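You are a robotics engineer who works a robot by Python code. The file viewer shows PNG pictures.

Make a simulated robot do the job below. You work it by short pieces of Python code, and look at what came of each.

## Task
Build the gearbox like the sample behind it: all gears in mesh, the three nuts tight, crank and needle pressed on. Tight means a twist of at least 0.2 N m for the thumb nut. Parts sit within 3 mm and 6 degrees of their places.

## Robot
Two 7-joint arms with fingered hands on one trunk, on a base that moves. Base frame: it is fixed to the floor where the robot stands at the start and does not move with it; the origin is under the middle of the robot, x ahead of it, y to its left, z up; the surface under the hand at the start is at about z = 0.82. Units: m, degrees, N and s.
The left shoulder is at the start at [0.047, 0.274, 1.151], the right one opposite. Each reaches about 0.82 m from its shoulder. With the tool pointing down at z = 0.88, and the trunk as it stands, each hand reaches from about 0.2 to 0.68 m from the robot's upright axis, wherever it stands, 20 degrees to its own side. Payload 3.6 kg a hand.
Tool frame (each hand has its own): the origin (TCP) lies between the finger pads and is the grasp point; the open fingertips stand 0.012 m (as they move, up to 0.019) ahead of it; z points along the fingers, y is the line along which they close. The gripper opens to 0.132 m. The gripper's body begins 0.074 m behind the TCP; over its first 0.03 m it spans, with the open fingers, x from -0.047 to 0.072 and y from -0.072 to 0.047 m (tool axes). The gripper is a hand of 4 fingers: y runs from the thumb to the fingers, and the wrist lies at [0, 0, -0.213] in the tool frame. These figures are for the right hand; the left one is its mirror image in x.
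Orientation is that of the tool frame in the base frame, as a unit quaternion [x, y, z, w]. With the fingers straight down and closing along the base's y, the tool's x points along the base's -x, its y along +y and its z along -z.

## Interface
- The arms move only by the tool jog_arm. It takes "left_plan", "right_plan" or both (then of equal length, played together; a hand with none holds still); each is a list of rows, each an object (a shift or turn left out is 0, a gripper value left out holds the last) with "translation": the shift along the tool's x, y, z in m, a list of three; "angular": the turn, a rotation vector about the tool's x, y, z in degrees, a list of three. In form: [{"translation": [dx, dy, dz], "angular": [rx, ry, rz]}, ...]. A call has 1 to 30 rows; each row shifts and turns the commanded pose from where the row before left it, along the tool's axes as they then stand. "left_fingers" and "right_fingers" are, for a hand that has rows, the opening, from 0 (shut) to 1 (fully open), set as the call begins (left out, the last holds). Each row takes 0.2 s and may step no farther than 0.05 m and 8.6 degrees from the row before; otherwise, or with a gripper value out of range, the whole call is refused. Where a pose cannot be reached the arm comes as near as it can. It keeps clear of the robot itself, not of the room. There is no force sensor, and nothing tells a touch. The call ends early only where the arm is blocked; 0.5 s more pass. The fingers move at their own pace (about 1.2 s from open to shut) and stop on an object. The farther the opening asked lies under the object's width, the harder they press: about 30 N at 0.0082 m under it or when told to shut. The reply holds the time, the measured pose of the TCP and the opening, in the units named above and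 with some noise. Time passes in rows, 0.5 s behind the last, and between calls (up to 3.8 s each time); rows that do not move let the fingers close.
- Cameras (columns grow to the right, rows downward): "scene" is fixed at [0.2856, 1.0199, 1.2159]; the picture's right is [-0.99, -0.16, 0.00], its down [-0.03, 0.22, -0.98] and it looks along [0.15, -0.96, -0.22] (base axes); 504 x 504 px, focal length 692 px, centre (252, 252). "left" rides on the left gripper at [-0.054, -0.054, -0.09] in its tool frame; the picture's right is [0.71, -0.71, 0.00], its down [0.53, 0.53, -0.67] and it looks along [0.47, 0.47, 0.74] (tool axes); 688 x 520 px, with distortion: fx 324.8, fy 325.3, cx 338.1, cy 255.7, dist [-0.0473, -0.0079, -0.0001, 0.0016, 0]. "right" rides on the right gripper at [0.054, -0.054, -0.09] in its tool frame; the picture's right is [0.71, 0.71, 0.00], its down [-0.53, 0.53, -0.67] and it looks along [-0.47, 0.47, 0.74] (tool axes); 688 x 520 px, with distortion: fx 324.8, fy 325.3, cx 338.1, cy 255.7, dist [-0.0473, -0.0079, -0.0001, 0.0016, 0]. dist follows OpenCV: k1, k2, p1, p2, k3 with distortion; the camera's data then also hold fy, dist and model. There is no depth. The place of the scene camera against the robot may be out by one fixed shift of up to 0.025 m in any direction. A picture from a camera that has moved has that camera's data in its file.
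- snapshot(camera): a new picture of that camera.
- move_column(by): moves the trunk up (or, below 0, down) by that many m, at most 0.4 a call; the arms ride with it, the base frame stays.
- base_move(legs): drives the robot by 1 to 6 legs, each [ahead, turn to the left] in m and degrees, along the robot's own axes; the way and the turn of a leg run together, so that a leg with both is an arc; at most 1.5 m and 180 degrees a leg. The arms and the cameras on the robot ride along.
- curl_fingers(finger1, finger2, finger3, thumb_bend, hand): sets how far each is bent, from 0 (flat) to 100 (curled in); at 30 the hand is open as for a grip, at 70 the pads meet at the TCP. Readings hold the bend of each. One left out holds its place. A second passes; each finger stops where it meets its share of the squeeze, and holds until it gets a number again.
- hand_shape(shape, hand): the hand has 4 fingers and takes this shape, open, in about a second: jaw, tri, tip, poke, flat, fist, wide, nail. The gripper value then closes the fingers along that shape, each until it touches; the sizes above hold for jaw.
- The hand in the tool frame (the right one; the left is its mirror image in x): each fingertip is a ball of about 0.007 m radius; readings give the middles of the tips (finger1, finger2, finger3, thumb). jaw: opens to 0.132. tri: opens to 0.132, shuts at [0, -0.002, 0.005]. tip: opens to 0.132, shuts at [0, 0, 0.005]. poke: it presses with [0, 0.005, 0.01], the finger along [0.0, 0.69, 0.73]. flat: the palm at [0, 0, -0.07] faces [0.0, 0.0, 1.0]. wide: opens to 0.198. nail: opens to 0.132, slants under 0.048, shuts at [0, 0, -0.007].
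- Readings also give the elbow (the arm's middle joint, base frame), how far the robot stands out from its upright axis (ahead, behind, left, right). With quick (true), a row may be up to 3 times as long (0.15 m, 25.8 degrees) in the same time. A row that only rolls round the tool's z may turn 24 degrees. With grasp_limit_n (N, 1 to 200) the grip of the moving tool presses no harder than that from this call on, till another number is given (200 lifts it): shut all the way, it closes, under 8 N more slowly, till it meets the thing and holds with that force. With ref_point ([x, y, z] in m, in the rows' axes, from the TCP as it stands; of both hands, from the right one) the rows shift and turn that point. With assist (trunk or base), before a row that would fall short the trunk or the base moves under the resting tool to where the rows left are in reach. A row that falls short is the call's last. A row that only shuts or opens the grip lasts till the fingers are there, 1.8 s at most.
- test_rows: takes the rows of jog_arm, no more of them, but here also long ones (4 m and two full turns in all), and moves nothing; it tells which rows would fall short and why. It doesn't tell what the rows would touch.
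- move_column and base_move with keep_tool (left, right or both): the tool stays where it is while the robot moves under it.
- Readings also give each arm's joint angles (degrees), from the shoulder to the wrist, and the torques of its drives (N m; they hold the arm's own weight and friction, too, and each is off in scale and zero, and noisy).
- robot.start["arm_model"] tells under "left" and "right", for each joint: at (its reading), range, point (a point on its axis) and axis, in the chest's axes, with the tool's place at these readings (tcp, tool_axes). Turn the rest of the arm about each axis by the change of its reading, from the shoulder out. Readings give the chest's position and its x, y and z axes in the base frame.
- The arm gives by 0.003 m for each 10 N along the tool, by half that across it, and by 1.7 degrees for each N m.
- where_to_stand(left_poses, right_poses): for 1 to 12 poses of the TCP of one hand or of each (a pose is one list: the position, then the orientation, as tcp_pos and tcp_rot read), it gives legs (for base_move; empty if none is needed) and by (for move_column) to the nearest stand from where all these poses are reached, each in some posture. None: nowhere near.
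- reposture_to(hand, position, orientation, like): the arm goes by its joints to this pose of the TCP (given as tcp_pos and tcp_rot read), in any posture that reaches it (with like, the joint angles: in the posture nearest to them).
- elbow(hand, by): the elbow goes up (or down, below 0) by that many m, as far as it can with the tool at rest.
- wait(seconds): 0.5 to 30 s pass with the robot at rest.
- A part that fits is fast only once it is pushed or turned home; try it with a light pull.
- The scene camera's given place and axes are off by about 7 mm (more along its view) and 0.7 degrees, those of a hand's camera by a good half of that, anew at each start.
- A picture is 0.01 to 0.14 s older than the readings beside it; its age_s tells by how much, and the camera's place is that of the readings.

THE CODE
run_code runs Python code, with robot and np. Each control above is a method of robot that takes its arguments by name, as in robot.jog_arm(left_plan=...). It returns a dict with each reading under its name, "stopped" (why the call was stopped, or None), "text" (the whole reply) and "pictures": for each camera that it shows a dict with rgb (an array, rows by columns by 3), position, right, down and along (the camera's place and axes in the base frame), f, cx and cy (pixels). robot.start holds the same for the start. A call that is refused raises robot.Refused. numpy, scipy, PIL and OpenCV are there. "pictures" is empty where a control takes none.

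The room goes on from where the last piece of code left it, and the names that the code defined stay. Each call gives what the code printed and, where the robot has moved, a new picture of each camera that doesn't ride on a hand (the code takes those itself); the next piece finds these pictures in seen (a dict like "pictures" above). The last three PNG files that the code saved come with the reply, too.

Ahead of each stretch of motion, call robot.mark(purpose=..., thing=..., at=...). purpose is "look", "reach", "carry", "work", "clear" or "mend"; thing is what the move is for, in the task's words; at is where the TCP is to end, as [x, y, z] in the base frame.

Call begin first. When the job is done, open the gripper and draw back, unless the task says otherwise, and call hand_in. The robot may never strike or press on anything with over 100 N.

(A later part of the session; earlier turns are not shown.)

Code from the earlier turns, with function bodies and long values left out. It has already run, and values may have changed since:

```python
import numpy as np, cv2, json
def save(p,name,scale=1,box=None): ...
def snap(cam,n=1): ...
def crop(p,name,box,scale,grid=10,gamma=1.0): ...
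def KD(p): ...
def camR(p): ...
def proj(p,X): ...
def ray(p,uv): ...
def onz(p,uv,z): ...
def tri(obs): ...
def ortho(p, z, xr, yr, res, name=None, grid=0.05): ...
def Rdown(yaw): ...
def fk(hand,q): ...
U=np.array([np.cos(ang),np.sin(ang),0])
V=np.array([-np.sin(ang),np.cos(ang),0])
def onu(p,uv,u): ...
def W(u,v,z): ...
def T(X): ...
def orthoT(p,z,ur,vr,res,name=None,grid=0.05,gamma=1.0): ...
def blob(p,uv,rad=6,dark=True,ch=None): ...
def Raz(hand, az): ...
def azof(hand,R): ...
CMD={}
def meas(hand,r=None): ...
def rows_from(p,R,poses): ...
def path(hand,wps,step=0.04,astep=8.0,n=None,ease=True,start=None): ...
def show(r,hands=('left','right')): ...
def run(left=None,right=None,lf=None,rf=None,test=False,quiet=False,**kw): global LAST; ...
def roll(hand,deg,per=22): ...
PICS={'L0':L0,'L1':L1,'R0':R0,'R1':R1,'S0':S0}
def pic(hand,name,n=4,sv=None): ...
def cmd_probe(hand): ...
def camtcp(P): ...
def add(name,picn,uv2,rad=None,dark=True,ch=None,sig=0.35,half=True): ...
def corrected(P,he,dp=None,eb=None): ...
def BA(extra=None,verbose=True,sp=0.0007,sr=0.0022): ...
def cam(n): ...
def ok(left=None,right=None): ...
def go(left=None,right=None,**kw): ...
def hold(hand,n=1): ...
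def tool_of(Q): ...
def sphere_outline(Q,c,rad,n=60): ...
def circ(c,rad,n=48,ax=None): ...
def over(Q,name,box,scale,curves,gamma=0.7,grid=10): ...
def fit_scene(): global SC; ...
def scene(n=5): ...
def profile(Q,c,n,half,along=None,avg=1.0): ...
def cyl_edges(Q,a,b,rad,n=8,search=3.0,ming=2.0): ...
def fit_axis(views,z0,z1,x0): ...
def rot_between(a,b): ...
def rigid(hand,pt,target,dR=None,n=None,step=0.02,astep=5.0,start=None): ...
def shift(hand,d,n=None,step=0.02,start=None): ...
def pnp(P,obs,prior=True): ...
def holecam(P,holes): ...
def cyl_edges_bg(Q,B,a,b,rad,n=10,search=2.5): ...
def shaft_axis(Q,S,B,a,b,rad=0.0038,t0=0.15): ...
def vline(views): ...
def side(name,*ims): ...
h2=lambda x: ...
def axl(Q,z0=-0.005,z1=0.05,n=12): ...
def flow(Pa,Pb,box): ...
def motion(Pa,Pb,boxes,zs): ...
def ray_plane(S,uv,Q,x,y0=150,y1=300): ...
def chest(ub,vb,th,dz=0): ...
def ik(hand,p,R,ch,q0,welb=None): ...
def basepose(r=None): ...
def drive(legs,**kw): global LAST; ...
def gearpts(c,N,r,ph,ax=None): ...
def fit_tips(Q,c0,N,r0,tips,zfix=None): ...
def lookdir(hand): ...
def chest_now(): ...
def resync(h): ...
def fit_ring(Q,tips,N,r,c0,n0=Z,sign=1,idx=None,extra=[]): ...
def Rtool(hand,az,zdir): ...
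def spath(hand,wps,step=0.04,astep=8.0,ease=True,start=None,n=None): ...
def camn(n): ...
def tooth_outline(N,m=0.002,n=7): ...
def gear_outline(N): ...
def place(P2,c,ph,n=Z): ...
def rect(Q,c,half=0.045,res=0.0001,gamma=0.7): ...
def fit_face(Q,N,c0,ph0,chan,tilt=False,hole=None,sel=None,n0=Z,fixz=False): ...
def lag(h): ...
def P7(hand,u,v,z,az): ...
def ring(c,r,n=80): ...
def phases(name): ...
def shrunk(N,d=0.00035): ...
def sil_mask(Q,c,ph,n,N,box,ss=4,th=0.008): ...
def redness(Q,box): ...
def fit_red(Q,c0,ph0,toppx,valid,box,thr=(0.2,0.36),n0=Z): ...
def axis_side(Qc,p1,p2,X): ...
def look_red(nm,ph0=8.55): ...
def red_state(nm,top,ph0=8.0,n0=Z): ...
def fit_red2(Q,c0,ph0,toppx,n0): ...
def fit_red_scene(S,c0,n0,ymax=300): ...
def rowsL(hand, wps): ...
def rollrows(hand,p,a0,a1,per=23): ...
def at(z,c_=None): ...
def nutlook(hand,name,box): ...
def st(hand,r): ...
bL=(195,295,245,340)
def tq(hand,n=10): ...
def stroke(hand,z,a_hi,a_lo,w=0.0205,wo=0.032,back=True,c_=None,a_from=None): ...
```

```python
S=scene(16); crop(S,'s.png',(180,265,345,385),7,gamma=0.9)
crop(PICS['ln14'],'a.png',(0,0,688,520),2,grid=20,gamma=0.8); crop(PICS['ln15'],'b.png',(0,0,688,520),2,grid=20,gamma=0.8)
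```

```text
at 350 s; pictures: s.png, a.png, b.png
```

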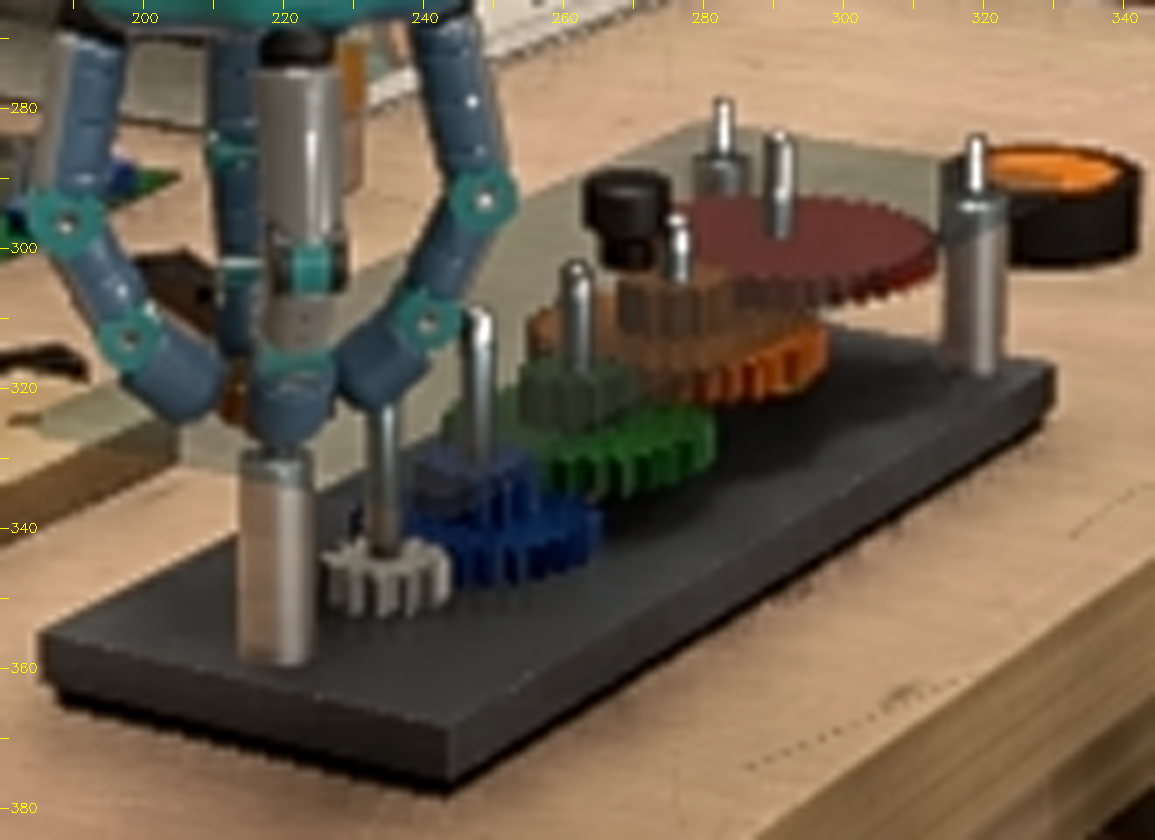

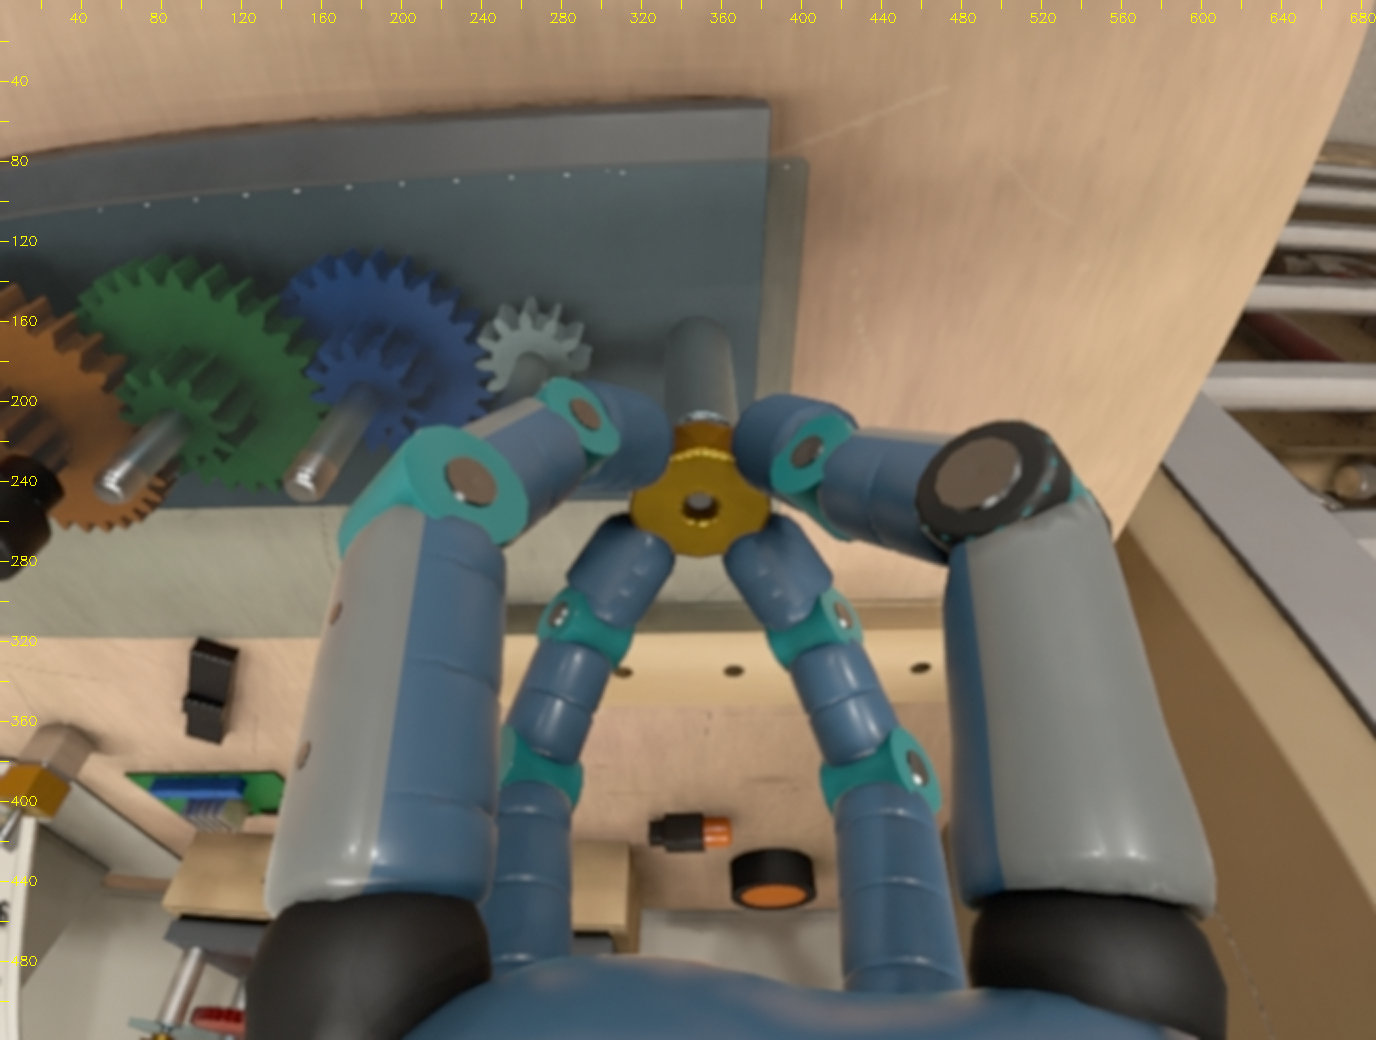

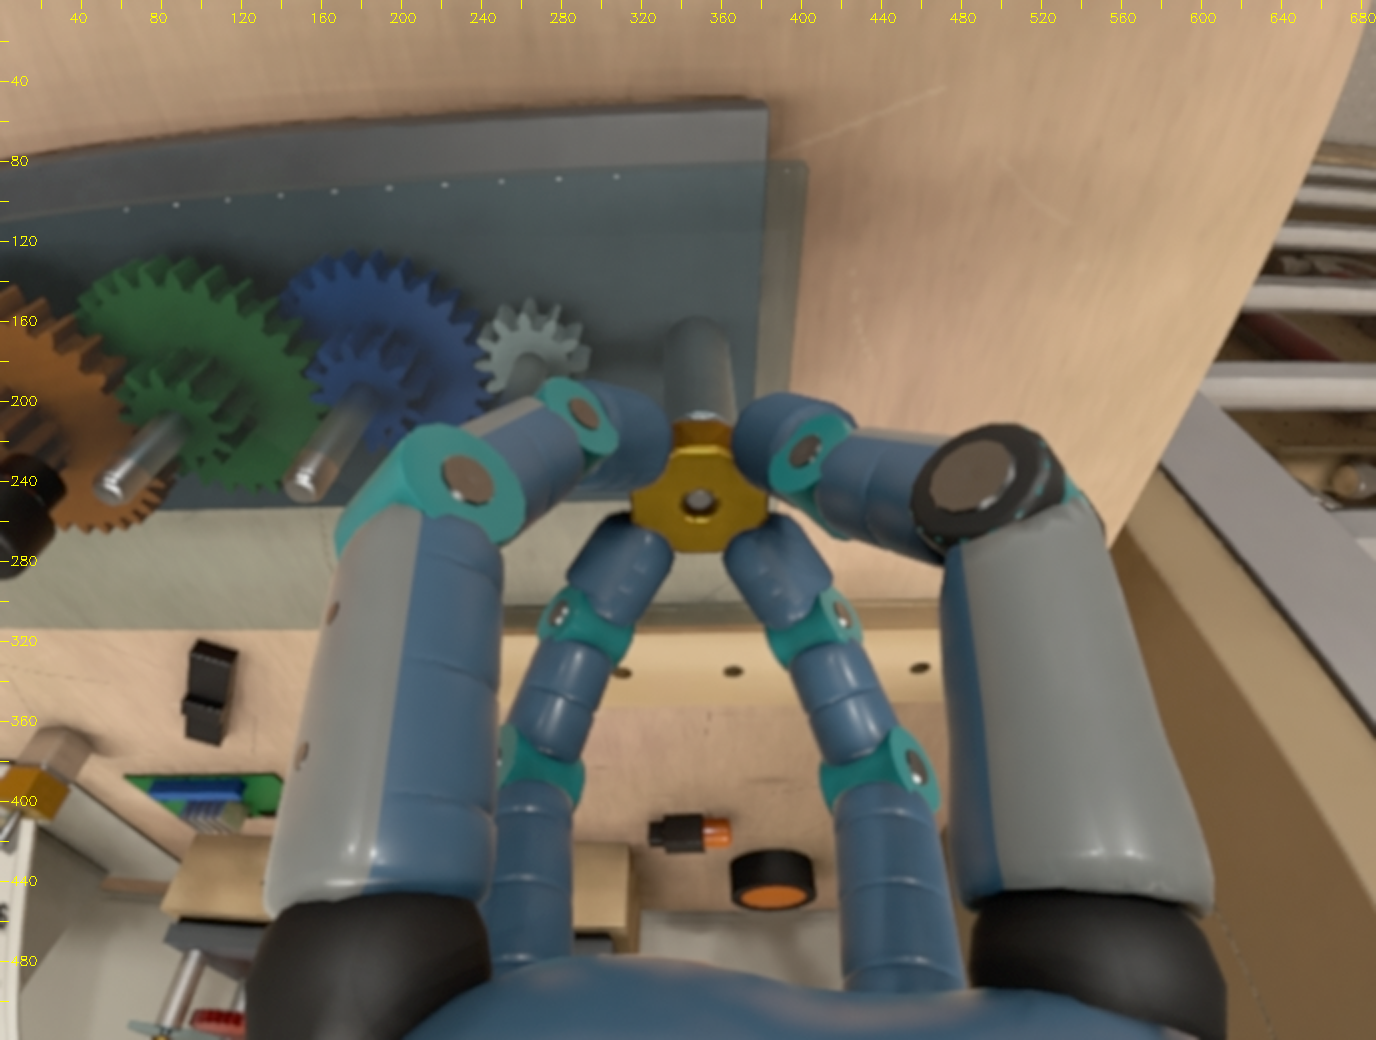

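```python
crop(S,'s.png',(270,272,345,322),14,gamma=0.9)
Q=camn('ln15')
crop(Q,'a.png',(0,40,420,130),3,grid=20,gamma=0.7)
def edge_y(Q,x,y0,y1,sign):
    g=Q['rgb'][y0:y1,x-3:x+4].astype(float).mean(1); d=np.abs(np.diff(g,axis=0)).sum(1); i=d.argmax()
    if 0<i<len(d)-1: i=i+0.5*(d[i-1]-d[i+1])/(d[i-1]-2*d[i]+d[i+1])
    return y0+i+0.5
for nm in ('ln6','ln10','ln14','ln15'):
    Q=camn(nm); out=[]
    if nm in('ln14','ln15'):
        for x in (10,50,85,130,265,345,390):
            y=edge_y(Q,x,308,326,1); out.append(T(onz(Q,(x,y),0.890))[:2])
        print(nm,'far',np.array(out).T)
        out=[]
        for x in (10,70,130,190,250,310,360,392):
            yy=int(np.interp(x,[0,100,200,300,400],[108,97,88,82,79]))
            y=edge_y(Q,x,yy-6,yy+5,1); out.append(T(onz(Q,(x,y),0.8855))[:2])
        print(nm,'near',np.array(out).T)
        out=[]
        for x in (10,70,130,190,250,310,360):
            yy=int(np.interp(x,[0,100,200,300,400],[78,67,58,52,48]))
            y=edge_y(Q,x,yy-6,yy+6,1); out.append(T(onz(Q,(x,y),0.8405))[:2])
        print(nm,'basenear',np.array(out).T)
        out=[]
        for x in (40,100,150,290):
            y=edge_y(Q,x,246,262,1); out.append(T(onz(Q,(x,y),0.8405))[:2])
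        print(nm,'basefar',np.array(out).T)
```

```text
ln14 far [[0.4794 0.4791 0.4791 0.4791 0.4781 0.478  0.4784]
 [0.0692 0.0963 0.118  0.1443 0.217  0.2576 0.2801]]
ln14 near [[0.3722 0.3733 0.3723 0.3723 0.3716 0.3725 0.3716 0.3728]
 [0.1478 0.171  0.1927 0.2124 0.2313 0.2493 0.2643 0.2738]]
ln14 basenear [[0.3693 0.3695 0.3696 0.3705 0.3727 0.3724 0.37  ]
 [0.1091 0.1414 0.17   0.1962 0.2211 0.2459 0.2662]]
ln14 basefar [[0.4805 0.4759 0.4761 0.4763]
 [0.052  0.1    0.1345 0.2242]]
ln15 far [[0.4751 0.475  0.475  0.475  0.4784 0.4786 0.4773]
 [0.0738 0.1002 0.1215 0.1472 0.2179 0.2584 0.2809]]
ln15 near [[0.3727 0.3727 0.3729 0.3719 0.373  0.3721 0.3721 0.3721]
 [0.1484 0.1723 0.1934 0.2134 0.232  0.2504 0.2653 0.2748]]
ln15 basenear [[0.3693 0.3697 0.3696 0.3707 0.3697 0.3698 0.3701]
 [0.1102 0.1424 0.171  0.1972 0.2228 0.2473 0.2674]]
ln15 basefar [[0.4798 0.476  0.4761 0.4767]
 [0.0538 0.1011 0.1355 0.2252]]
at 350 s; pictures: s.png, a.png
```

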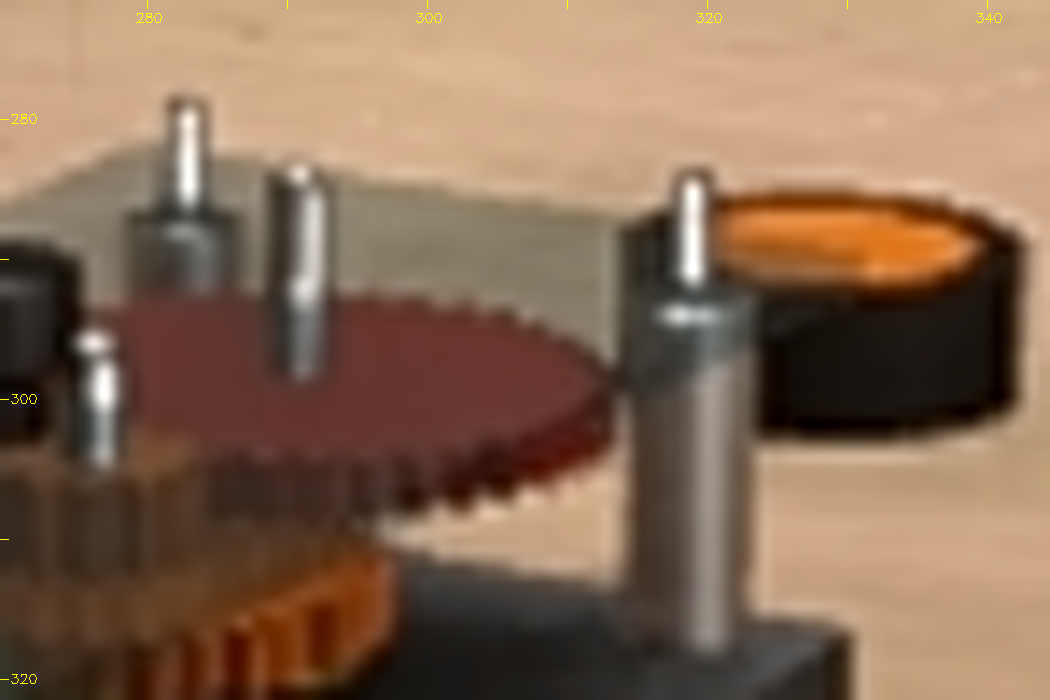

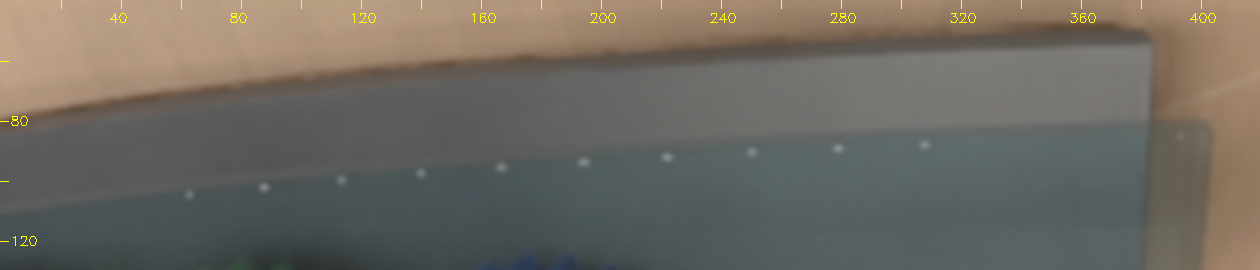

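```python
r=stroke('left',0.9055,320,-2); S=nutlook('left','ln16',bL)
```

```text
left T [0.4295 0.2589 0.9078] cmd [0.428  0.2603 0.9055] az 358.9 tilt [0.35 0.09] w 0.0241 q [109.6, 96.4, -121.8, 142.3, -91.5, 63.3, -159.3] elb [0.299 0.486 1.251]
["left joints allow a turn about the tool's z of: [10.0, -330.0]"]
lag 2.3 tq [2.56, -2.95, 1.08, 0.6, -0.3, 0.57, -0.51] tips [[-0.0145, -0.0004, 0.0027], [0.0003, 0.0118, 0.0029], [0.0138, 0.0003, 0.0028], [0.0, -0.013, 0.0035]]
at 358 s; pictures: scene, l.png, s.png
```

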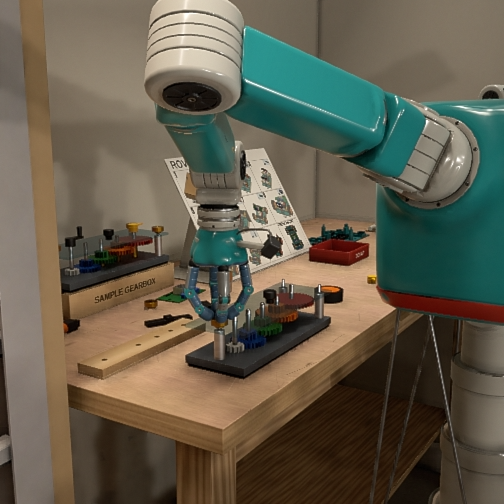

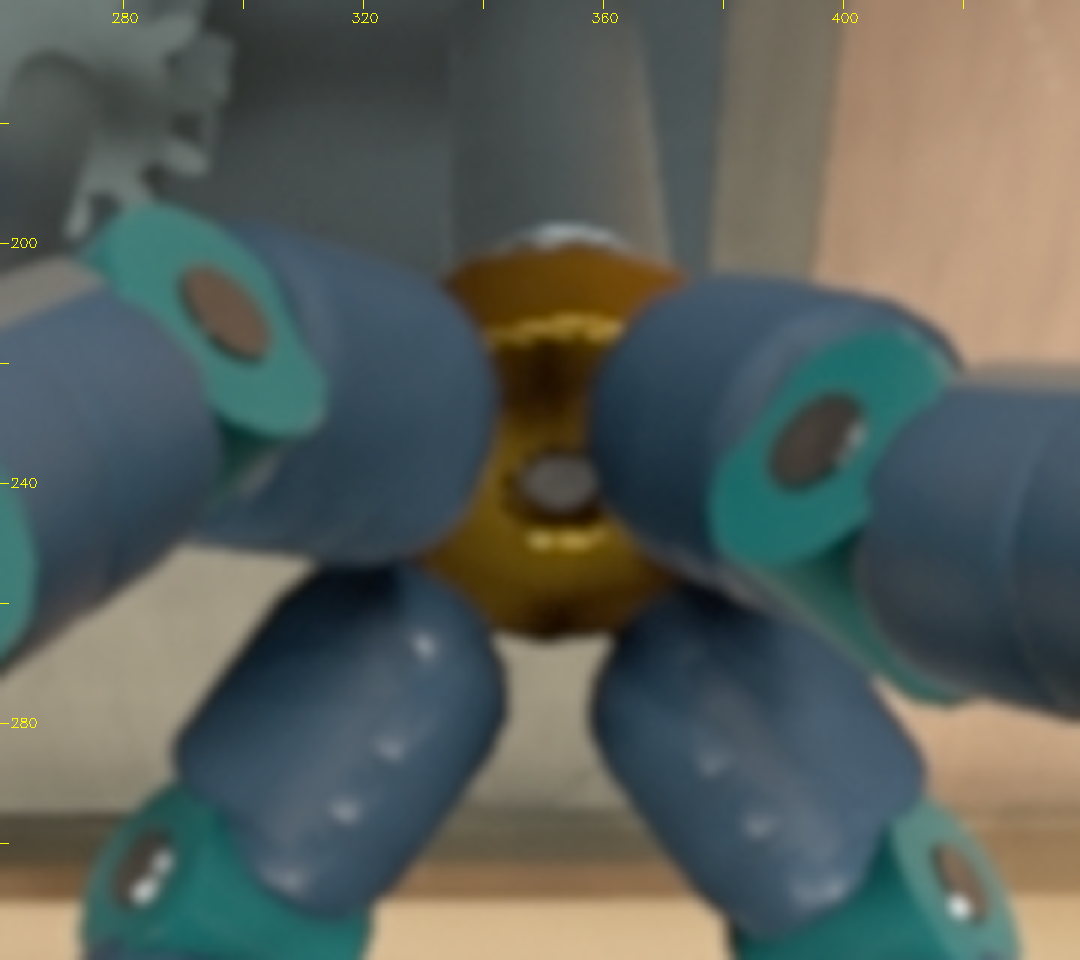

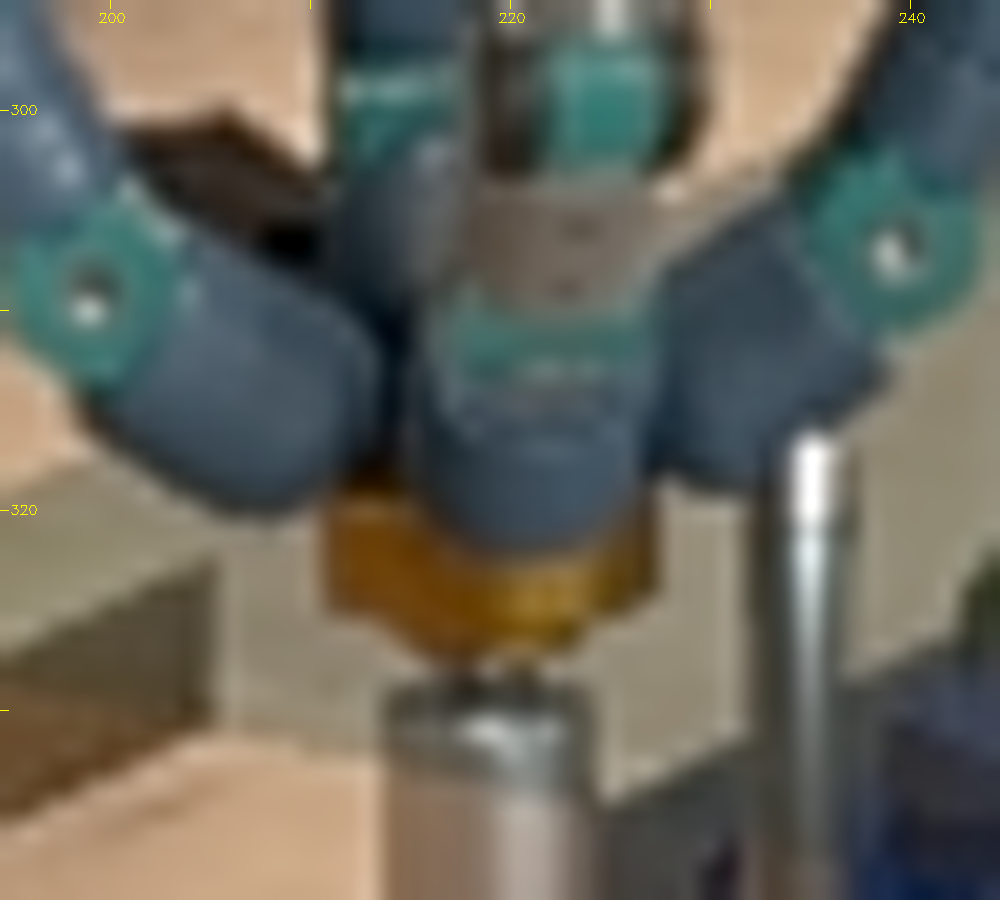

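```python
n1=np.array([0.721,0.068])
hv=W(n1[0]-0.004,n1[1]+0.002,0.888)
p0=CMD['left'][0]
pl0=[(at(0.9085),Raz('left',-2)),(at(0.916),Raz('left',-2))]
def pathaz(hand,wps,a0,start,**k):
    # like path, with an unwrapped start azimuth
    off=azof(hand,start[1])-a0
    return path(hand,[(w[0],w[1]+off) for w in wps],start=start,**k)
pl1=pathaz('left',[(at(0.945),25),(W(0.55,0.19,0.965),140),(W(0.66,0.10,0.935),235),(hv,268)],-2,pl0[-1],step=0.04,astep=18)
print(len(pl1),[round(azof('left',x[1])) for x in pl1])
t=run(pl0+pl1,None,test=True)
```

```text
17 [7, 25, 42, 59, 76, 93, 110, 127, 144, 161, 179, 196, 213, 230, 247, 262, 268]
every row is in reach
left fingertips at the last pose, as now bent (base frame): [[0.684, -0.199, 0.882], [0.678, -0.216, 0.882], [0.694, -0.225, 0.882], [0.701, -0.207, 0.882]]
at 358 s; pictures: scene
```

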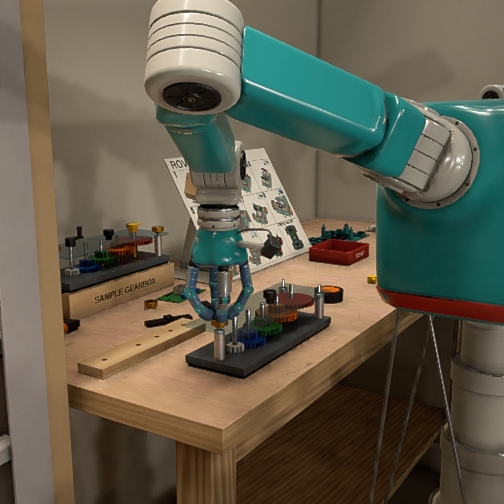

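```python
robot.mark(purpose='clear',thing='thumb nut',at=list(map(float,at(0.916))))
r=go(pl0,None,lf=0.037/0.132); st('left',r)
robot.mark(purpose='reach',thing='thumb nut',at=list(map(float,W(n1[0],n1[1],0.835))))
r=go(pl1,None,quick=True); st('left',r)
P=pic('left','lm1',4); crop(P,'l.png',(0,0,688,520),2,grid=20,gamma=0.8)
S=scene(16); crop(S,'s.png',(180,265,345,385),7,gamma=0.9); S_afterL=S
```

```text
left T [0.428  0.2597 0.9144] cmd [0.428  0.2603 0.916 ] az 358.3 tilt [0.1  0.06] w 0.0369 q [110.2, 97.1, -121.1, 142.5, -90.3, 64.4, -160.6] elb [0.297 0.484 1.252]
["left joints allow a turn about the tool's z of: [10.0, -330.0]"]
lag -1.6 tq [5.17, -2.02, 3.82, 0.86, -0.02, 0.13, 0.26] tips [[-0.0259, -0.0003, 0.0063], [-0.0003, 0.0244, 0.0054], [0.0249, -0.0002, 0.0045], [-0.0002, -0.0262, 0.0059]]
left T [0.7189 0.0711 0.8875] cmd [0.717 0.07  0.888] az 267.9 tilt [-0.2   0.16] w 0.0375 q [105.6, 30.3, -125.7, 57.4, -44.3, 62.5, 78.3] elb [0.493 0.204 1.217]
["left joints allow a turn about the tool's z of: [260.0, -100.0]"]
lag -0.5 tq [13.66, 4.19, 2.79, -2.38, 0.05, 0.18, 0.13] tips [[-0.0259, -0.0003, 0.0063], [-0.0001, 0.0254, 0.0052], [0.0256, 0.0001, 0.0049], [-0.0005, -0.0249, 0.0044]]
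at 364 s; pictures: scene, l.png, s.png
```

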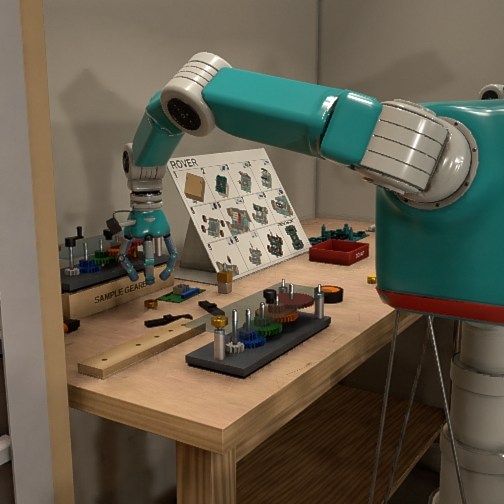

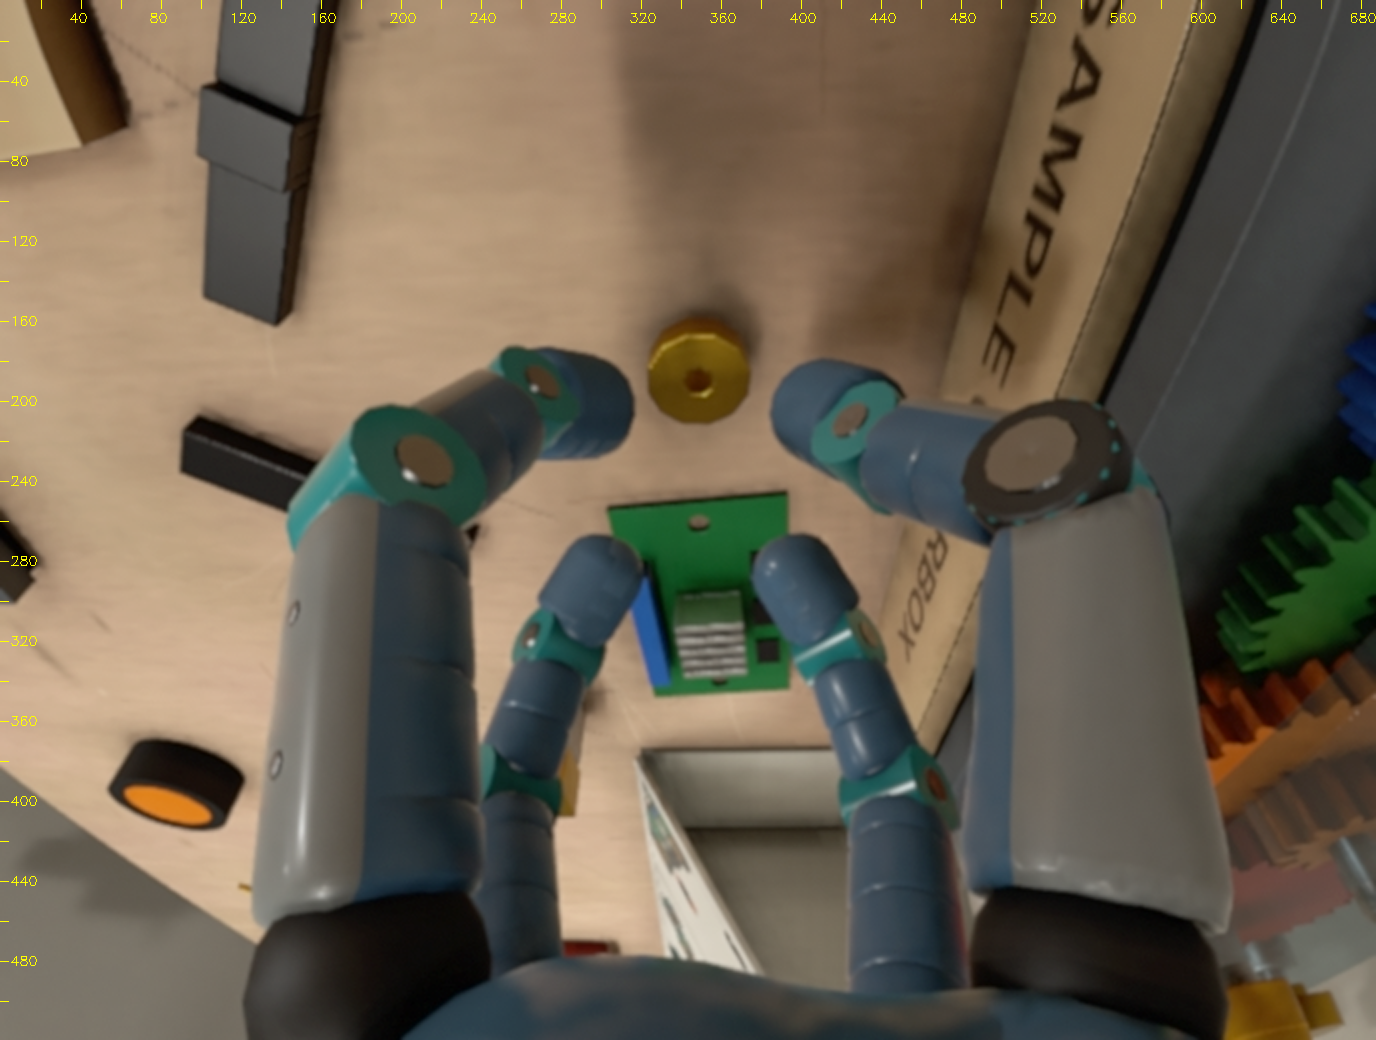

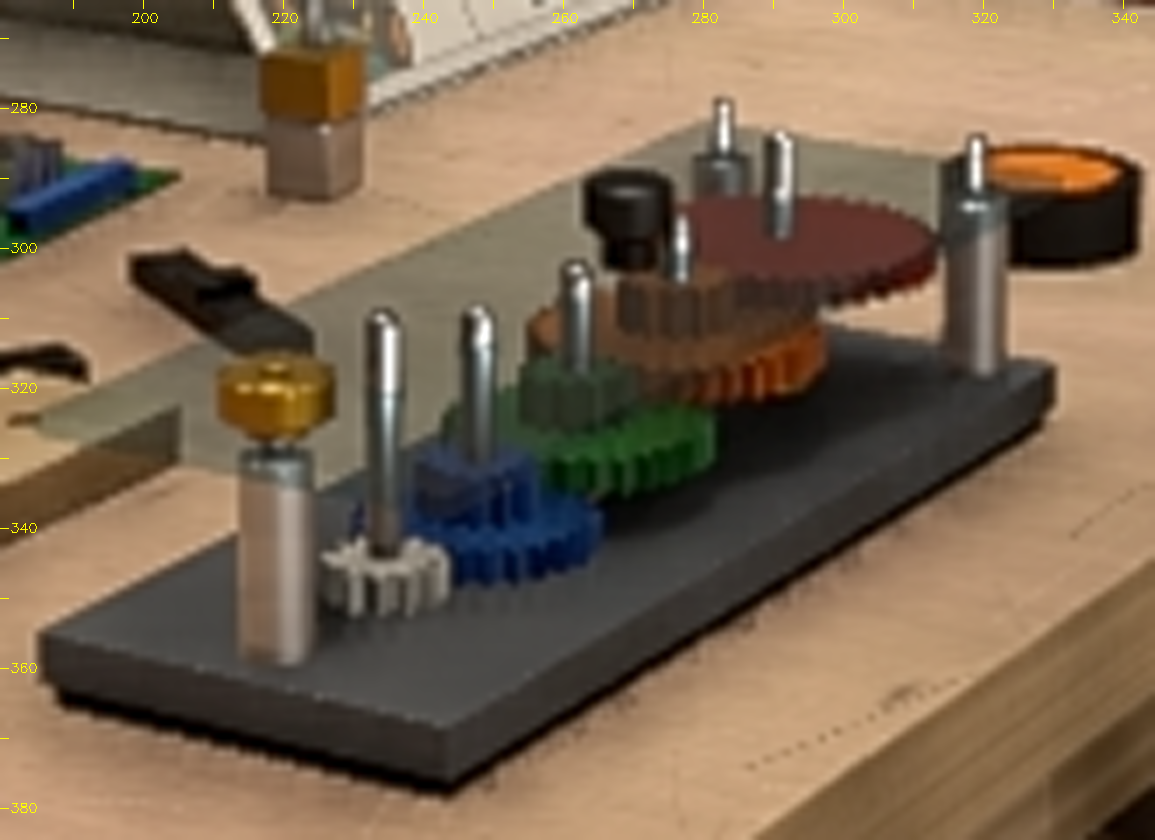

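```python
Q=camn('lm1'); x=T(onz(Q,(348.7,189.5),0.8345)); print(x, T(meas('left')[0])-T(CMD['left'][0]))
print('pcb edge',T(onz(Q,(350,249),0.823)))
g=W(x[0]-0.001,x[1]-0.0015,0.8345)
pl=path('left',[(W(x[0]-0.001,x[1]-0.0015,0.86),272),(g,272)],step=0.018)
r=go(pl,None); st('left',r)
P=pic('left','lm2',4); crop(P,'l.png',(200,120,500,360),4,grid=20,gamma=0.8)
```

```text
[0.7191 0.0702 0.8345] [ 0.0019  0.0011 -0.0005]
pcb edge [0.7194 0.0221 0.823 ]
left T [0.7188 0.0691 0.8324] cmd [0.7181 0.0687 0.8345] az 272.0 tilt [-0.21  0.15] w 0.0375 q [100.0, 26.9, -126.6, 54.0, -44.9, 58.5, 82.0] elb [0.497 0.197 1.185]
["left joints allow a turn about the tool's z of: [260.0, -100.0]"]
lag -2.1 tq [12.69, 5.34, 1.31, -1.5, -0.05, 0.07, 0.26] tips [[-0.0252, -0.0001, 0.0058], [-0.0001, 0.0254, 0.0052], [0.0251, 0.0004, 0.0048], [-0.0005, -0.0249, 0.0044]]
at 365 s; pictures: scene, l.png
```

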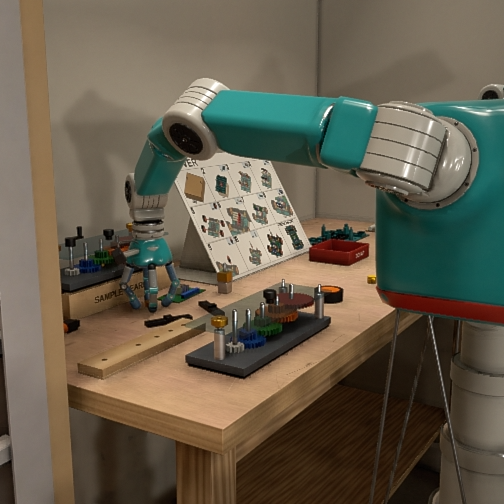

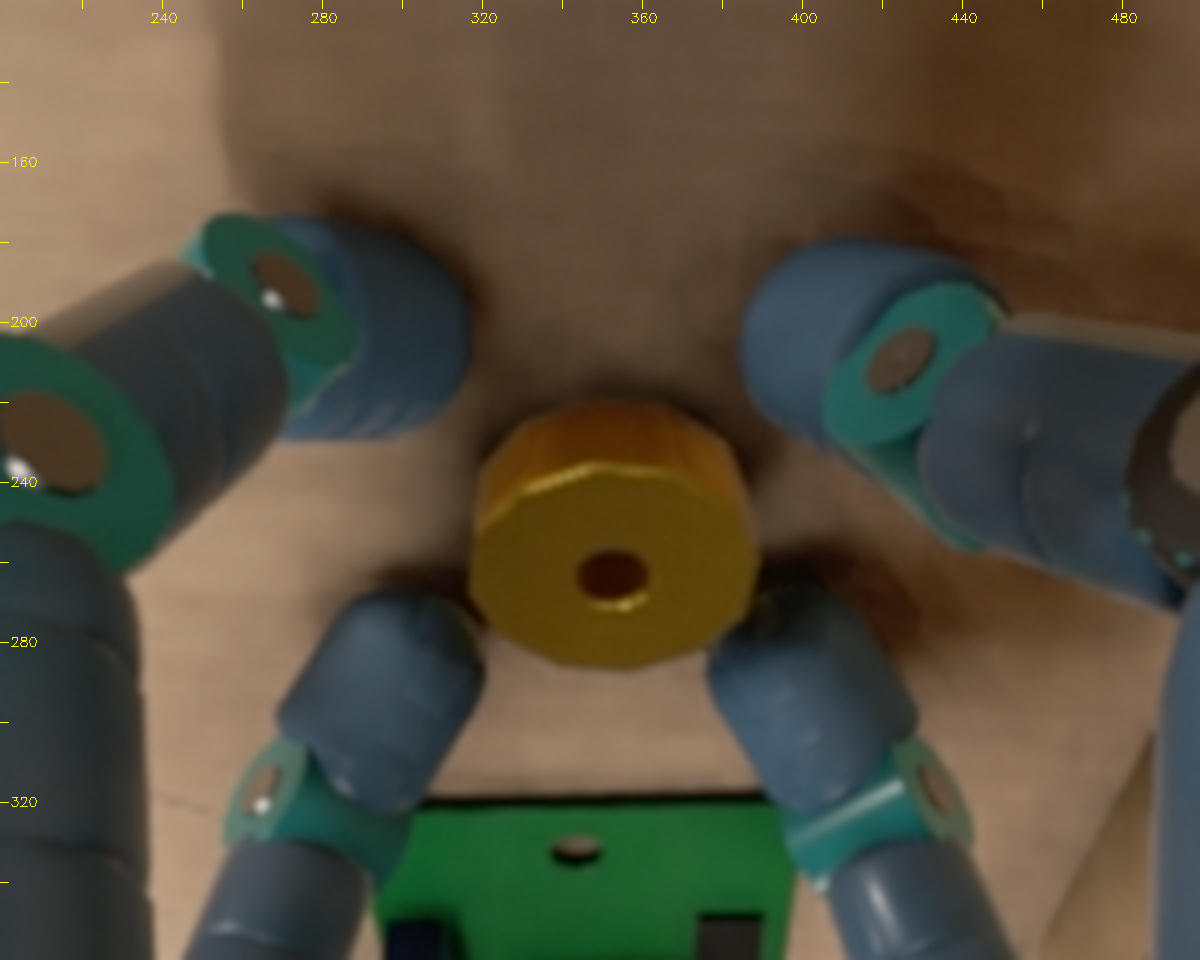

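```python
r=go(hold('left',3),None,lf=0.0175/0.132); st('left',r)
P=pic('left','lm3',2); crop(P,'a.png',(260,160,440,320),5,grid=20,gamma=0.8)
h=W(0.4623,0.0076,0.928)
robot.mark(purpose='carry',thing='thumb nut',at=list(map(float,W(0.4623,0.0076,0.905))))
p=T(CMD['left'][0])
pl=path('left',[(W(p[0]-0.004,p[1],0.87),280),(W(0.64,0.05,0.935),302),(W(0.515,0.02,0.945),334),(h,348)],step=0.035)
print(len(pl))
r=go(pl,None); st('left',r)
P=pic('left','lm4',4); crop(P,'l.png',(260,140,440,320),6,grid=20,gamma=0.8)
bF=(258,250,308,300)
S=scene(12); crop(S,'s.png',bF,20,gamma=0.8)
```

```text
left T [0.7178 0.0681 0.8319] cmd [0.7181 0.0687 0.8345] az 272.0 tilt [-0.32  0.17] w 0.0234 q [100.0, 26.8, -126.7, 54.1, -44.9, 58.4, 82.1] elb [0.497 0.195 1.182]
["left joints allow a turn about the tool's z of: [260.0, -100.0]"]
lag -2.6 tq [14.05, 4.51, 2.18, -2.01, -0.01, 0.08, 0.23] tips [[-0.0145, -0.0001, 0.0038], [0.0001, 0.0157, 0.0033], [0.0169, 0.001, 0.0048], [0.0, -0.0151, 0.0034]]
11
left T [0.4652 0.0074 0.926 ] cmd [0.4623 0.0076 0.928 ] az 348.6 tilt [-0.05  0.1 ] w 0.0234 q [147.2, 19.4, -143.7, 119.8, -15.9, 24.1, 172.5] elb [0.365 0.11  1.392]
["left joints allow a turn about the tool's z of: [360.0, -10.0]"]
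lag -2.0 tq [7.65, 6.3, 0.38, -1.61, -0.08, 0.22, 0.16] tips [[-0.0145, -0.0001, 0.0038], [0.0001, 0.0157, 0.0033], [0.0169, 0.001, 0.0048], [0.0, -0.0151, 0.0034]]
at 370 s; pictures: scene, a.png, l.png, s.png
```

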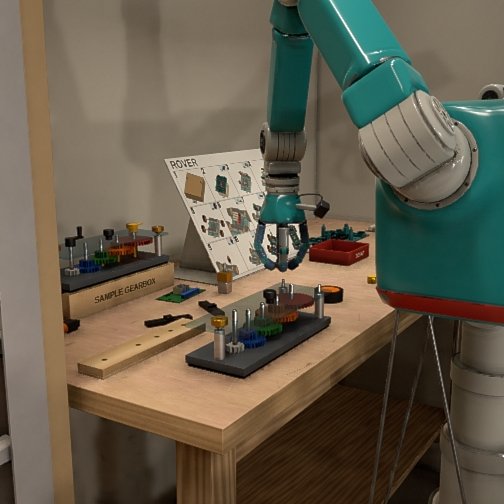

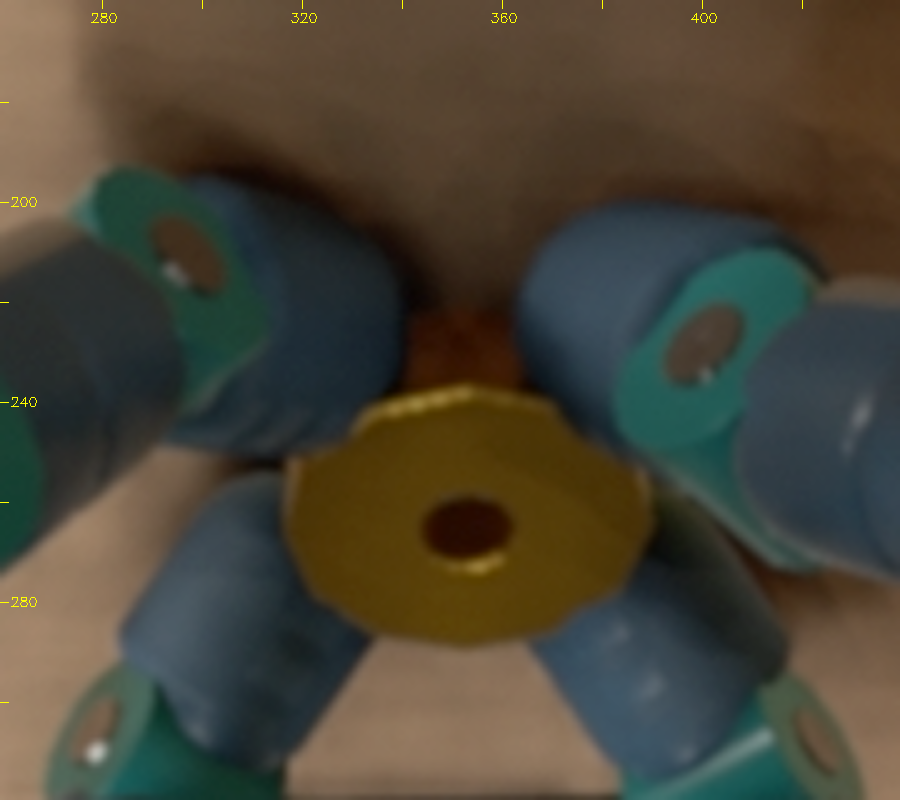

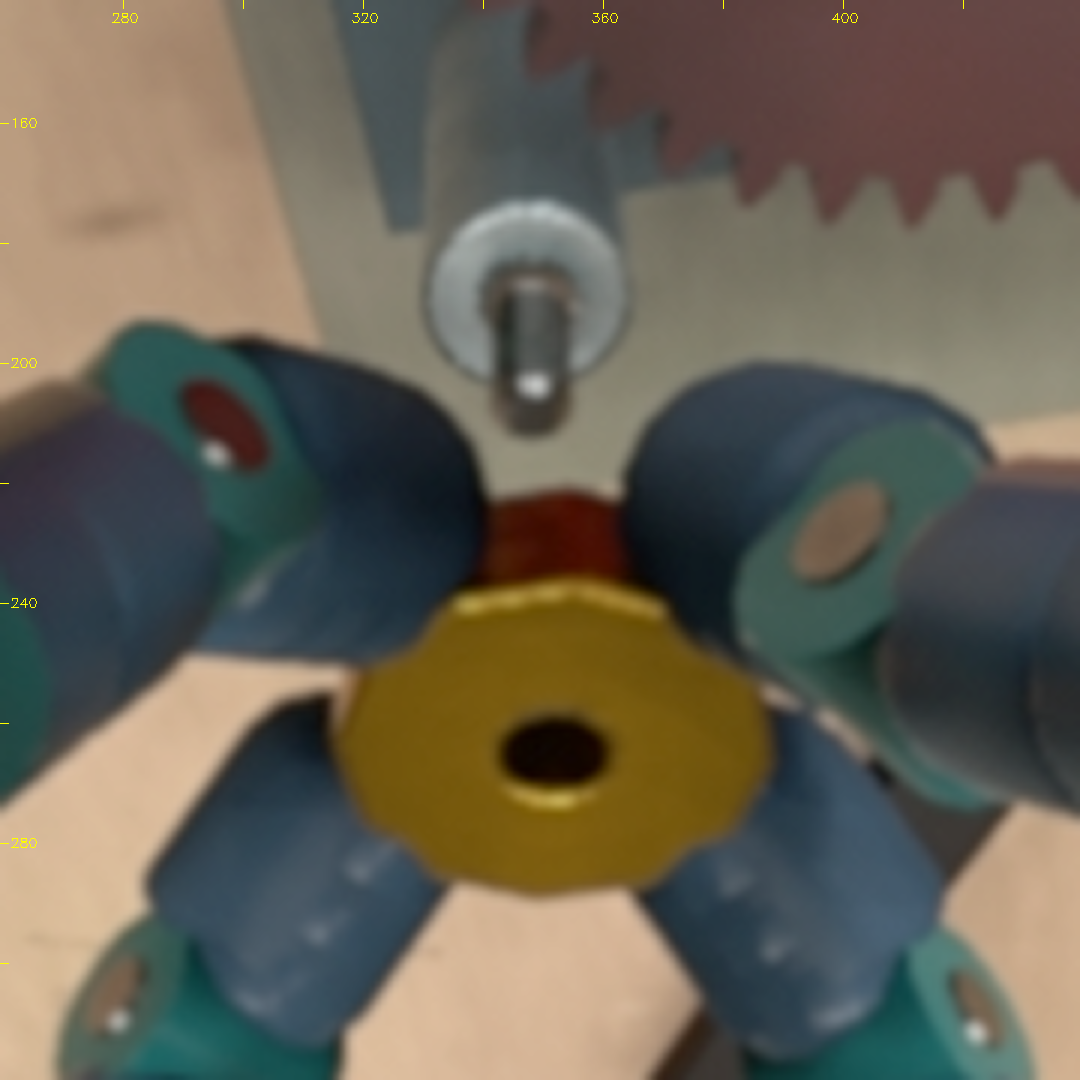

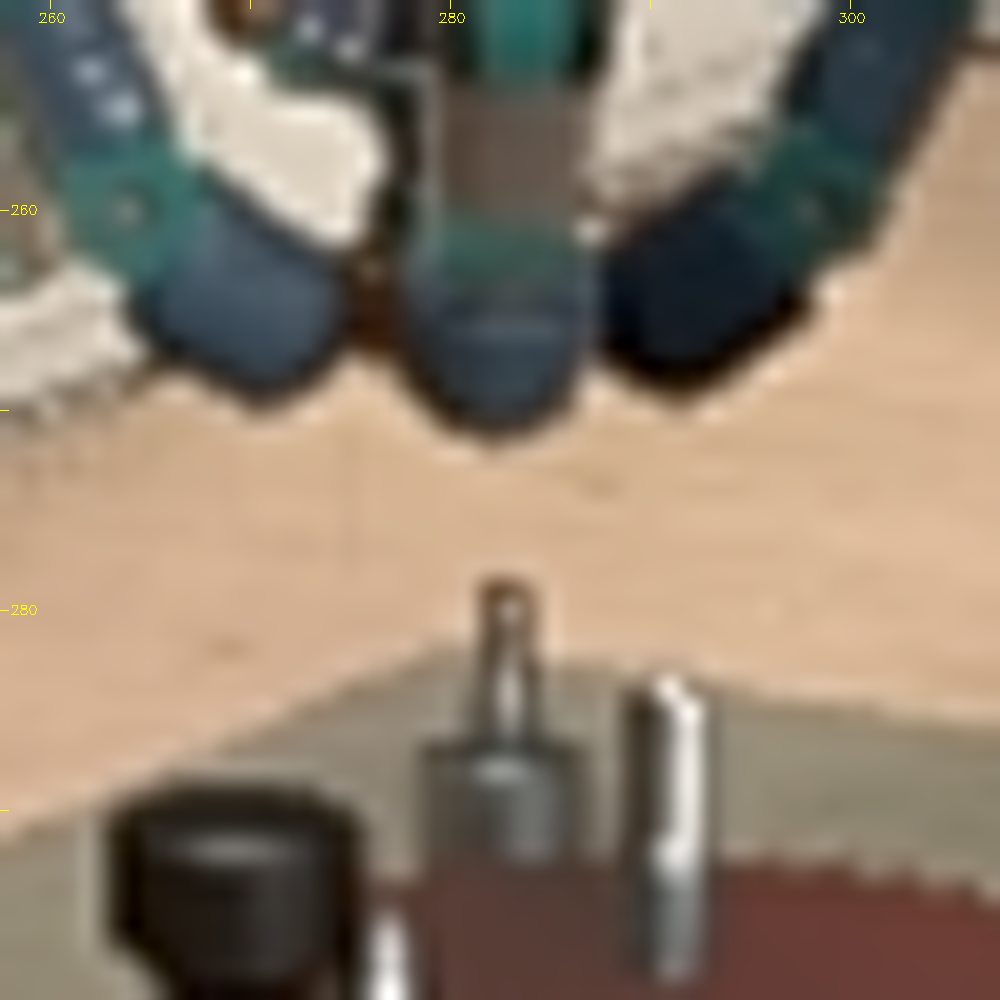

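```python
def offs(name,nut,ptop,tip,dz=0.0057):
    Q=camn(name); tz=PICS[name]['r'][PICS[name]['hand']+'_tcp_pos'][2]
    n=T(onz(Q,nut,tz+dz)); a=T(onz(Q,ptop,0.8862)); b=T(onz(Q,tip,0.8997))
    print(name,'nut',n,'ptop-nut',((a-n)[:2]*1e3).round(1),'tip-nut',((b-n)[:2]*1e3).round(1))
offs('ln4',(348.3,264.5),(347.2,192.2),(346.8,210.8))
offs('lm4',(351.7,264.7),(347.4,188.7),(347.8,206.3))
X=W(0.463,0.008,0.92); print(proj(S,np.array([X,X+U*0.001,X+V*0.001,X+[0,0,0.001]]))-proj(S,np.array([X])))
```

```text
ln4 nut [0.426  0.2615 0.9319] ptop-nut [-0.9  1.6] tip-nut [-0.5  0.6]
lm4 nut [0.4627 0.0082 0.9317] ptop-nut [-3.9  0. ] tip-nut [-3.4 -0.2]
[[ 0.      0.    ]
 [-0.4938 -0.0723]
 [-0.2739  0.1154]
 [ 0.0069 -0.5478]]
at 370 s; pictures: none, as the robot has not moved
```

```python
c=np.array([0.4603,0.0072])
pl=path('left',[(at(0.9145),342)],n=3)
r=go(pl,None); st('left',r)
P=pic('left','lm5',4); crop(P,'l.png',(260,140,440,320),6,grid=20,gamma=0.8)
S=scene(12); crop(S,'s.png',bF,20,gamma=0.8)
```

```text
left T [0.461  0.0072 0.9117] cmd [0.4603 0.0072 0.9145] az 342.4 tilt [0.01 0.26] w 0.0234 q [146.4, 16.9, -144.5, 120.1, -13.1, 21.4, 164.2] elb [0.364 0.096 1.385]
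["left joints allow a turn about the tool's z of: [360.0, -10.0]"]
lag -2.8 tq [7.89, 5.42, -0.26, -0.8, 0.03, 0.07, 0.13] tips [[-0.0148, 0.0003, 0.0041], [0.0001, 0.0157, 0.0033], [0.0169, 0.001, 0.0048], [0.0, -0.0151, 0.0034]]
at 371 s; pictures: scene, l.png, s.png
```

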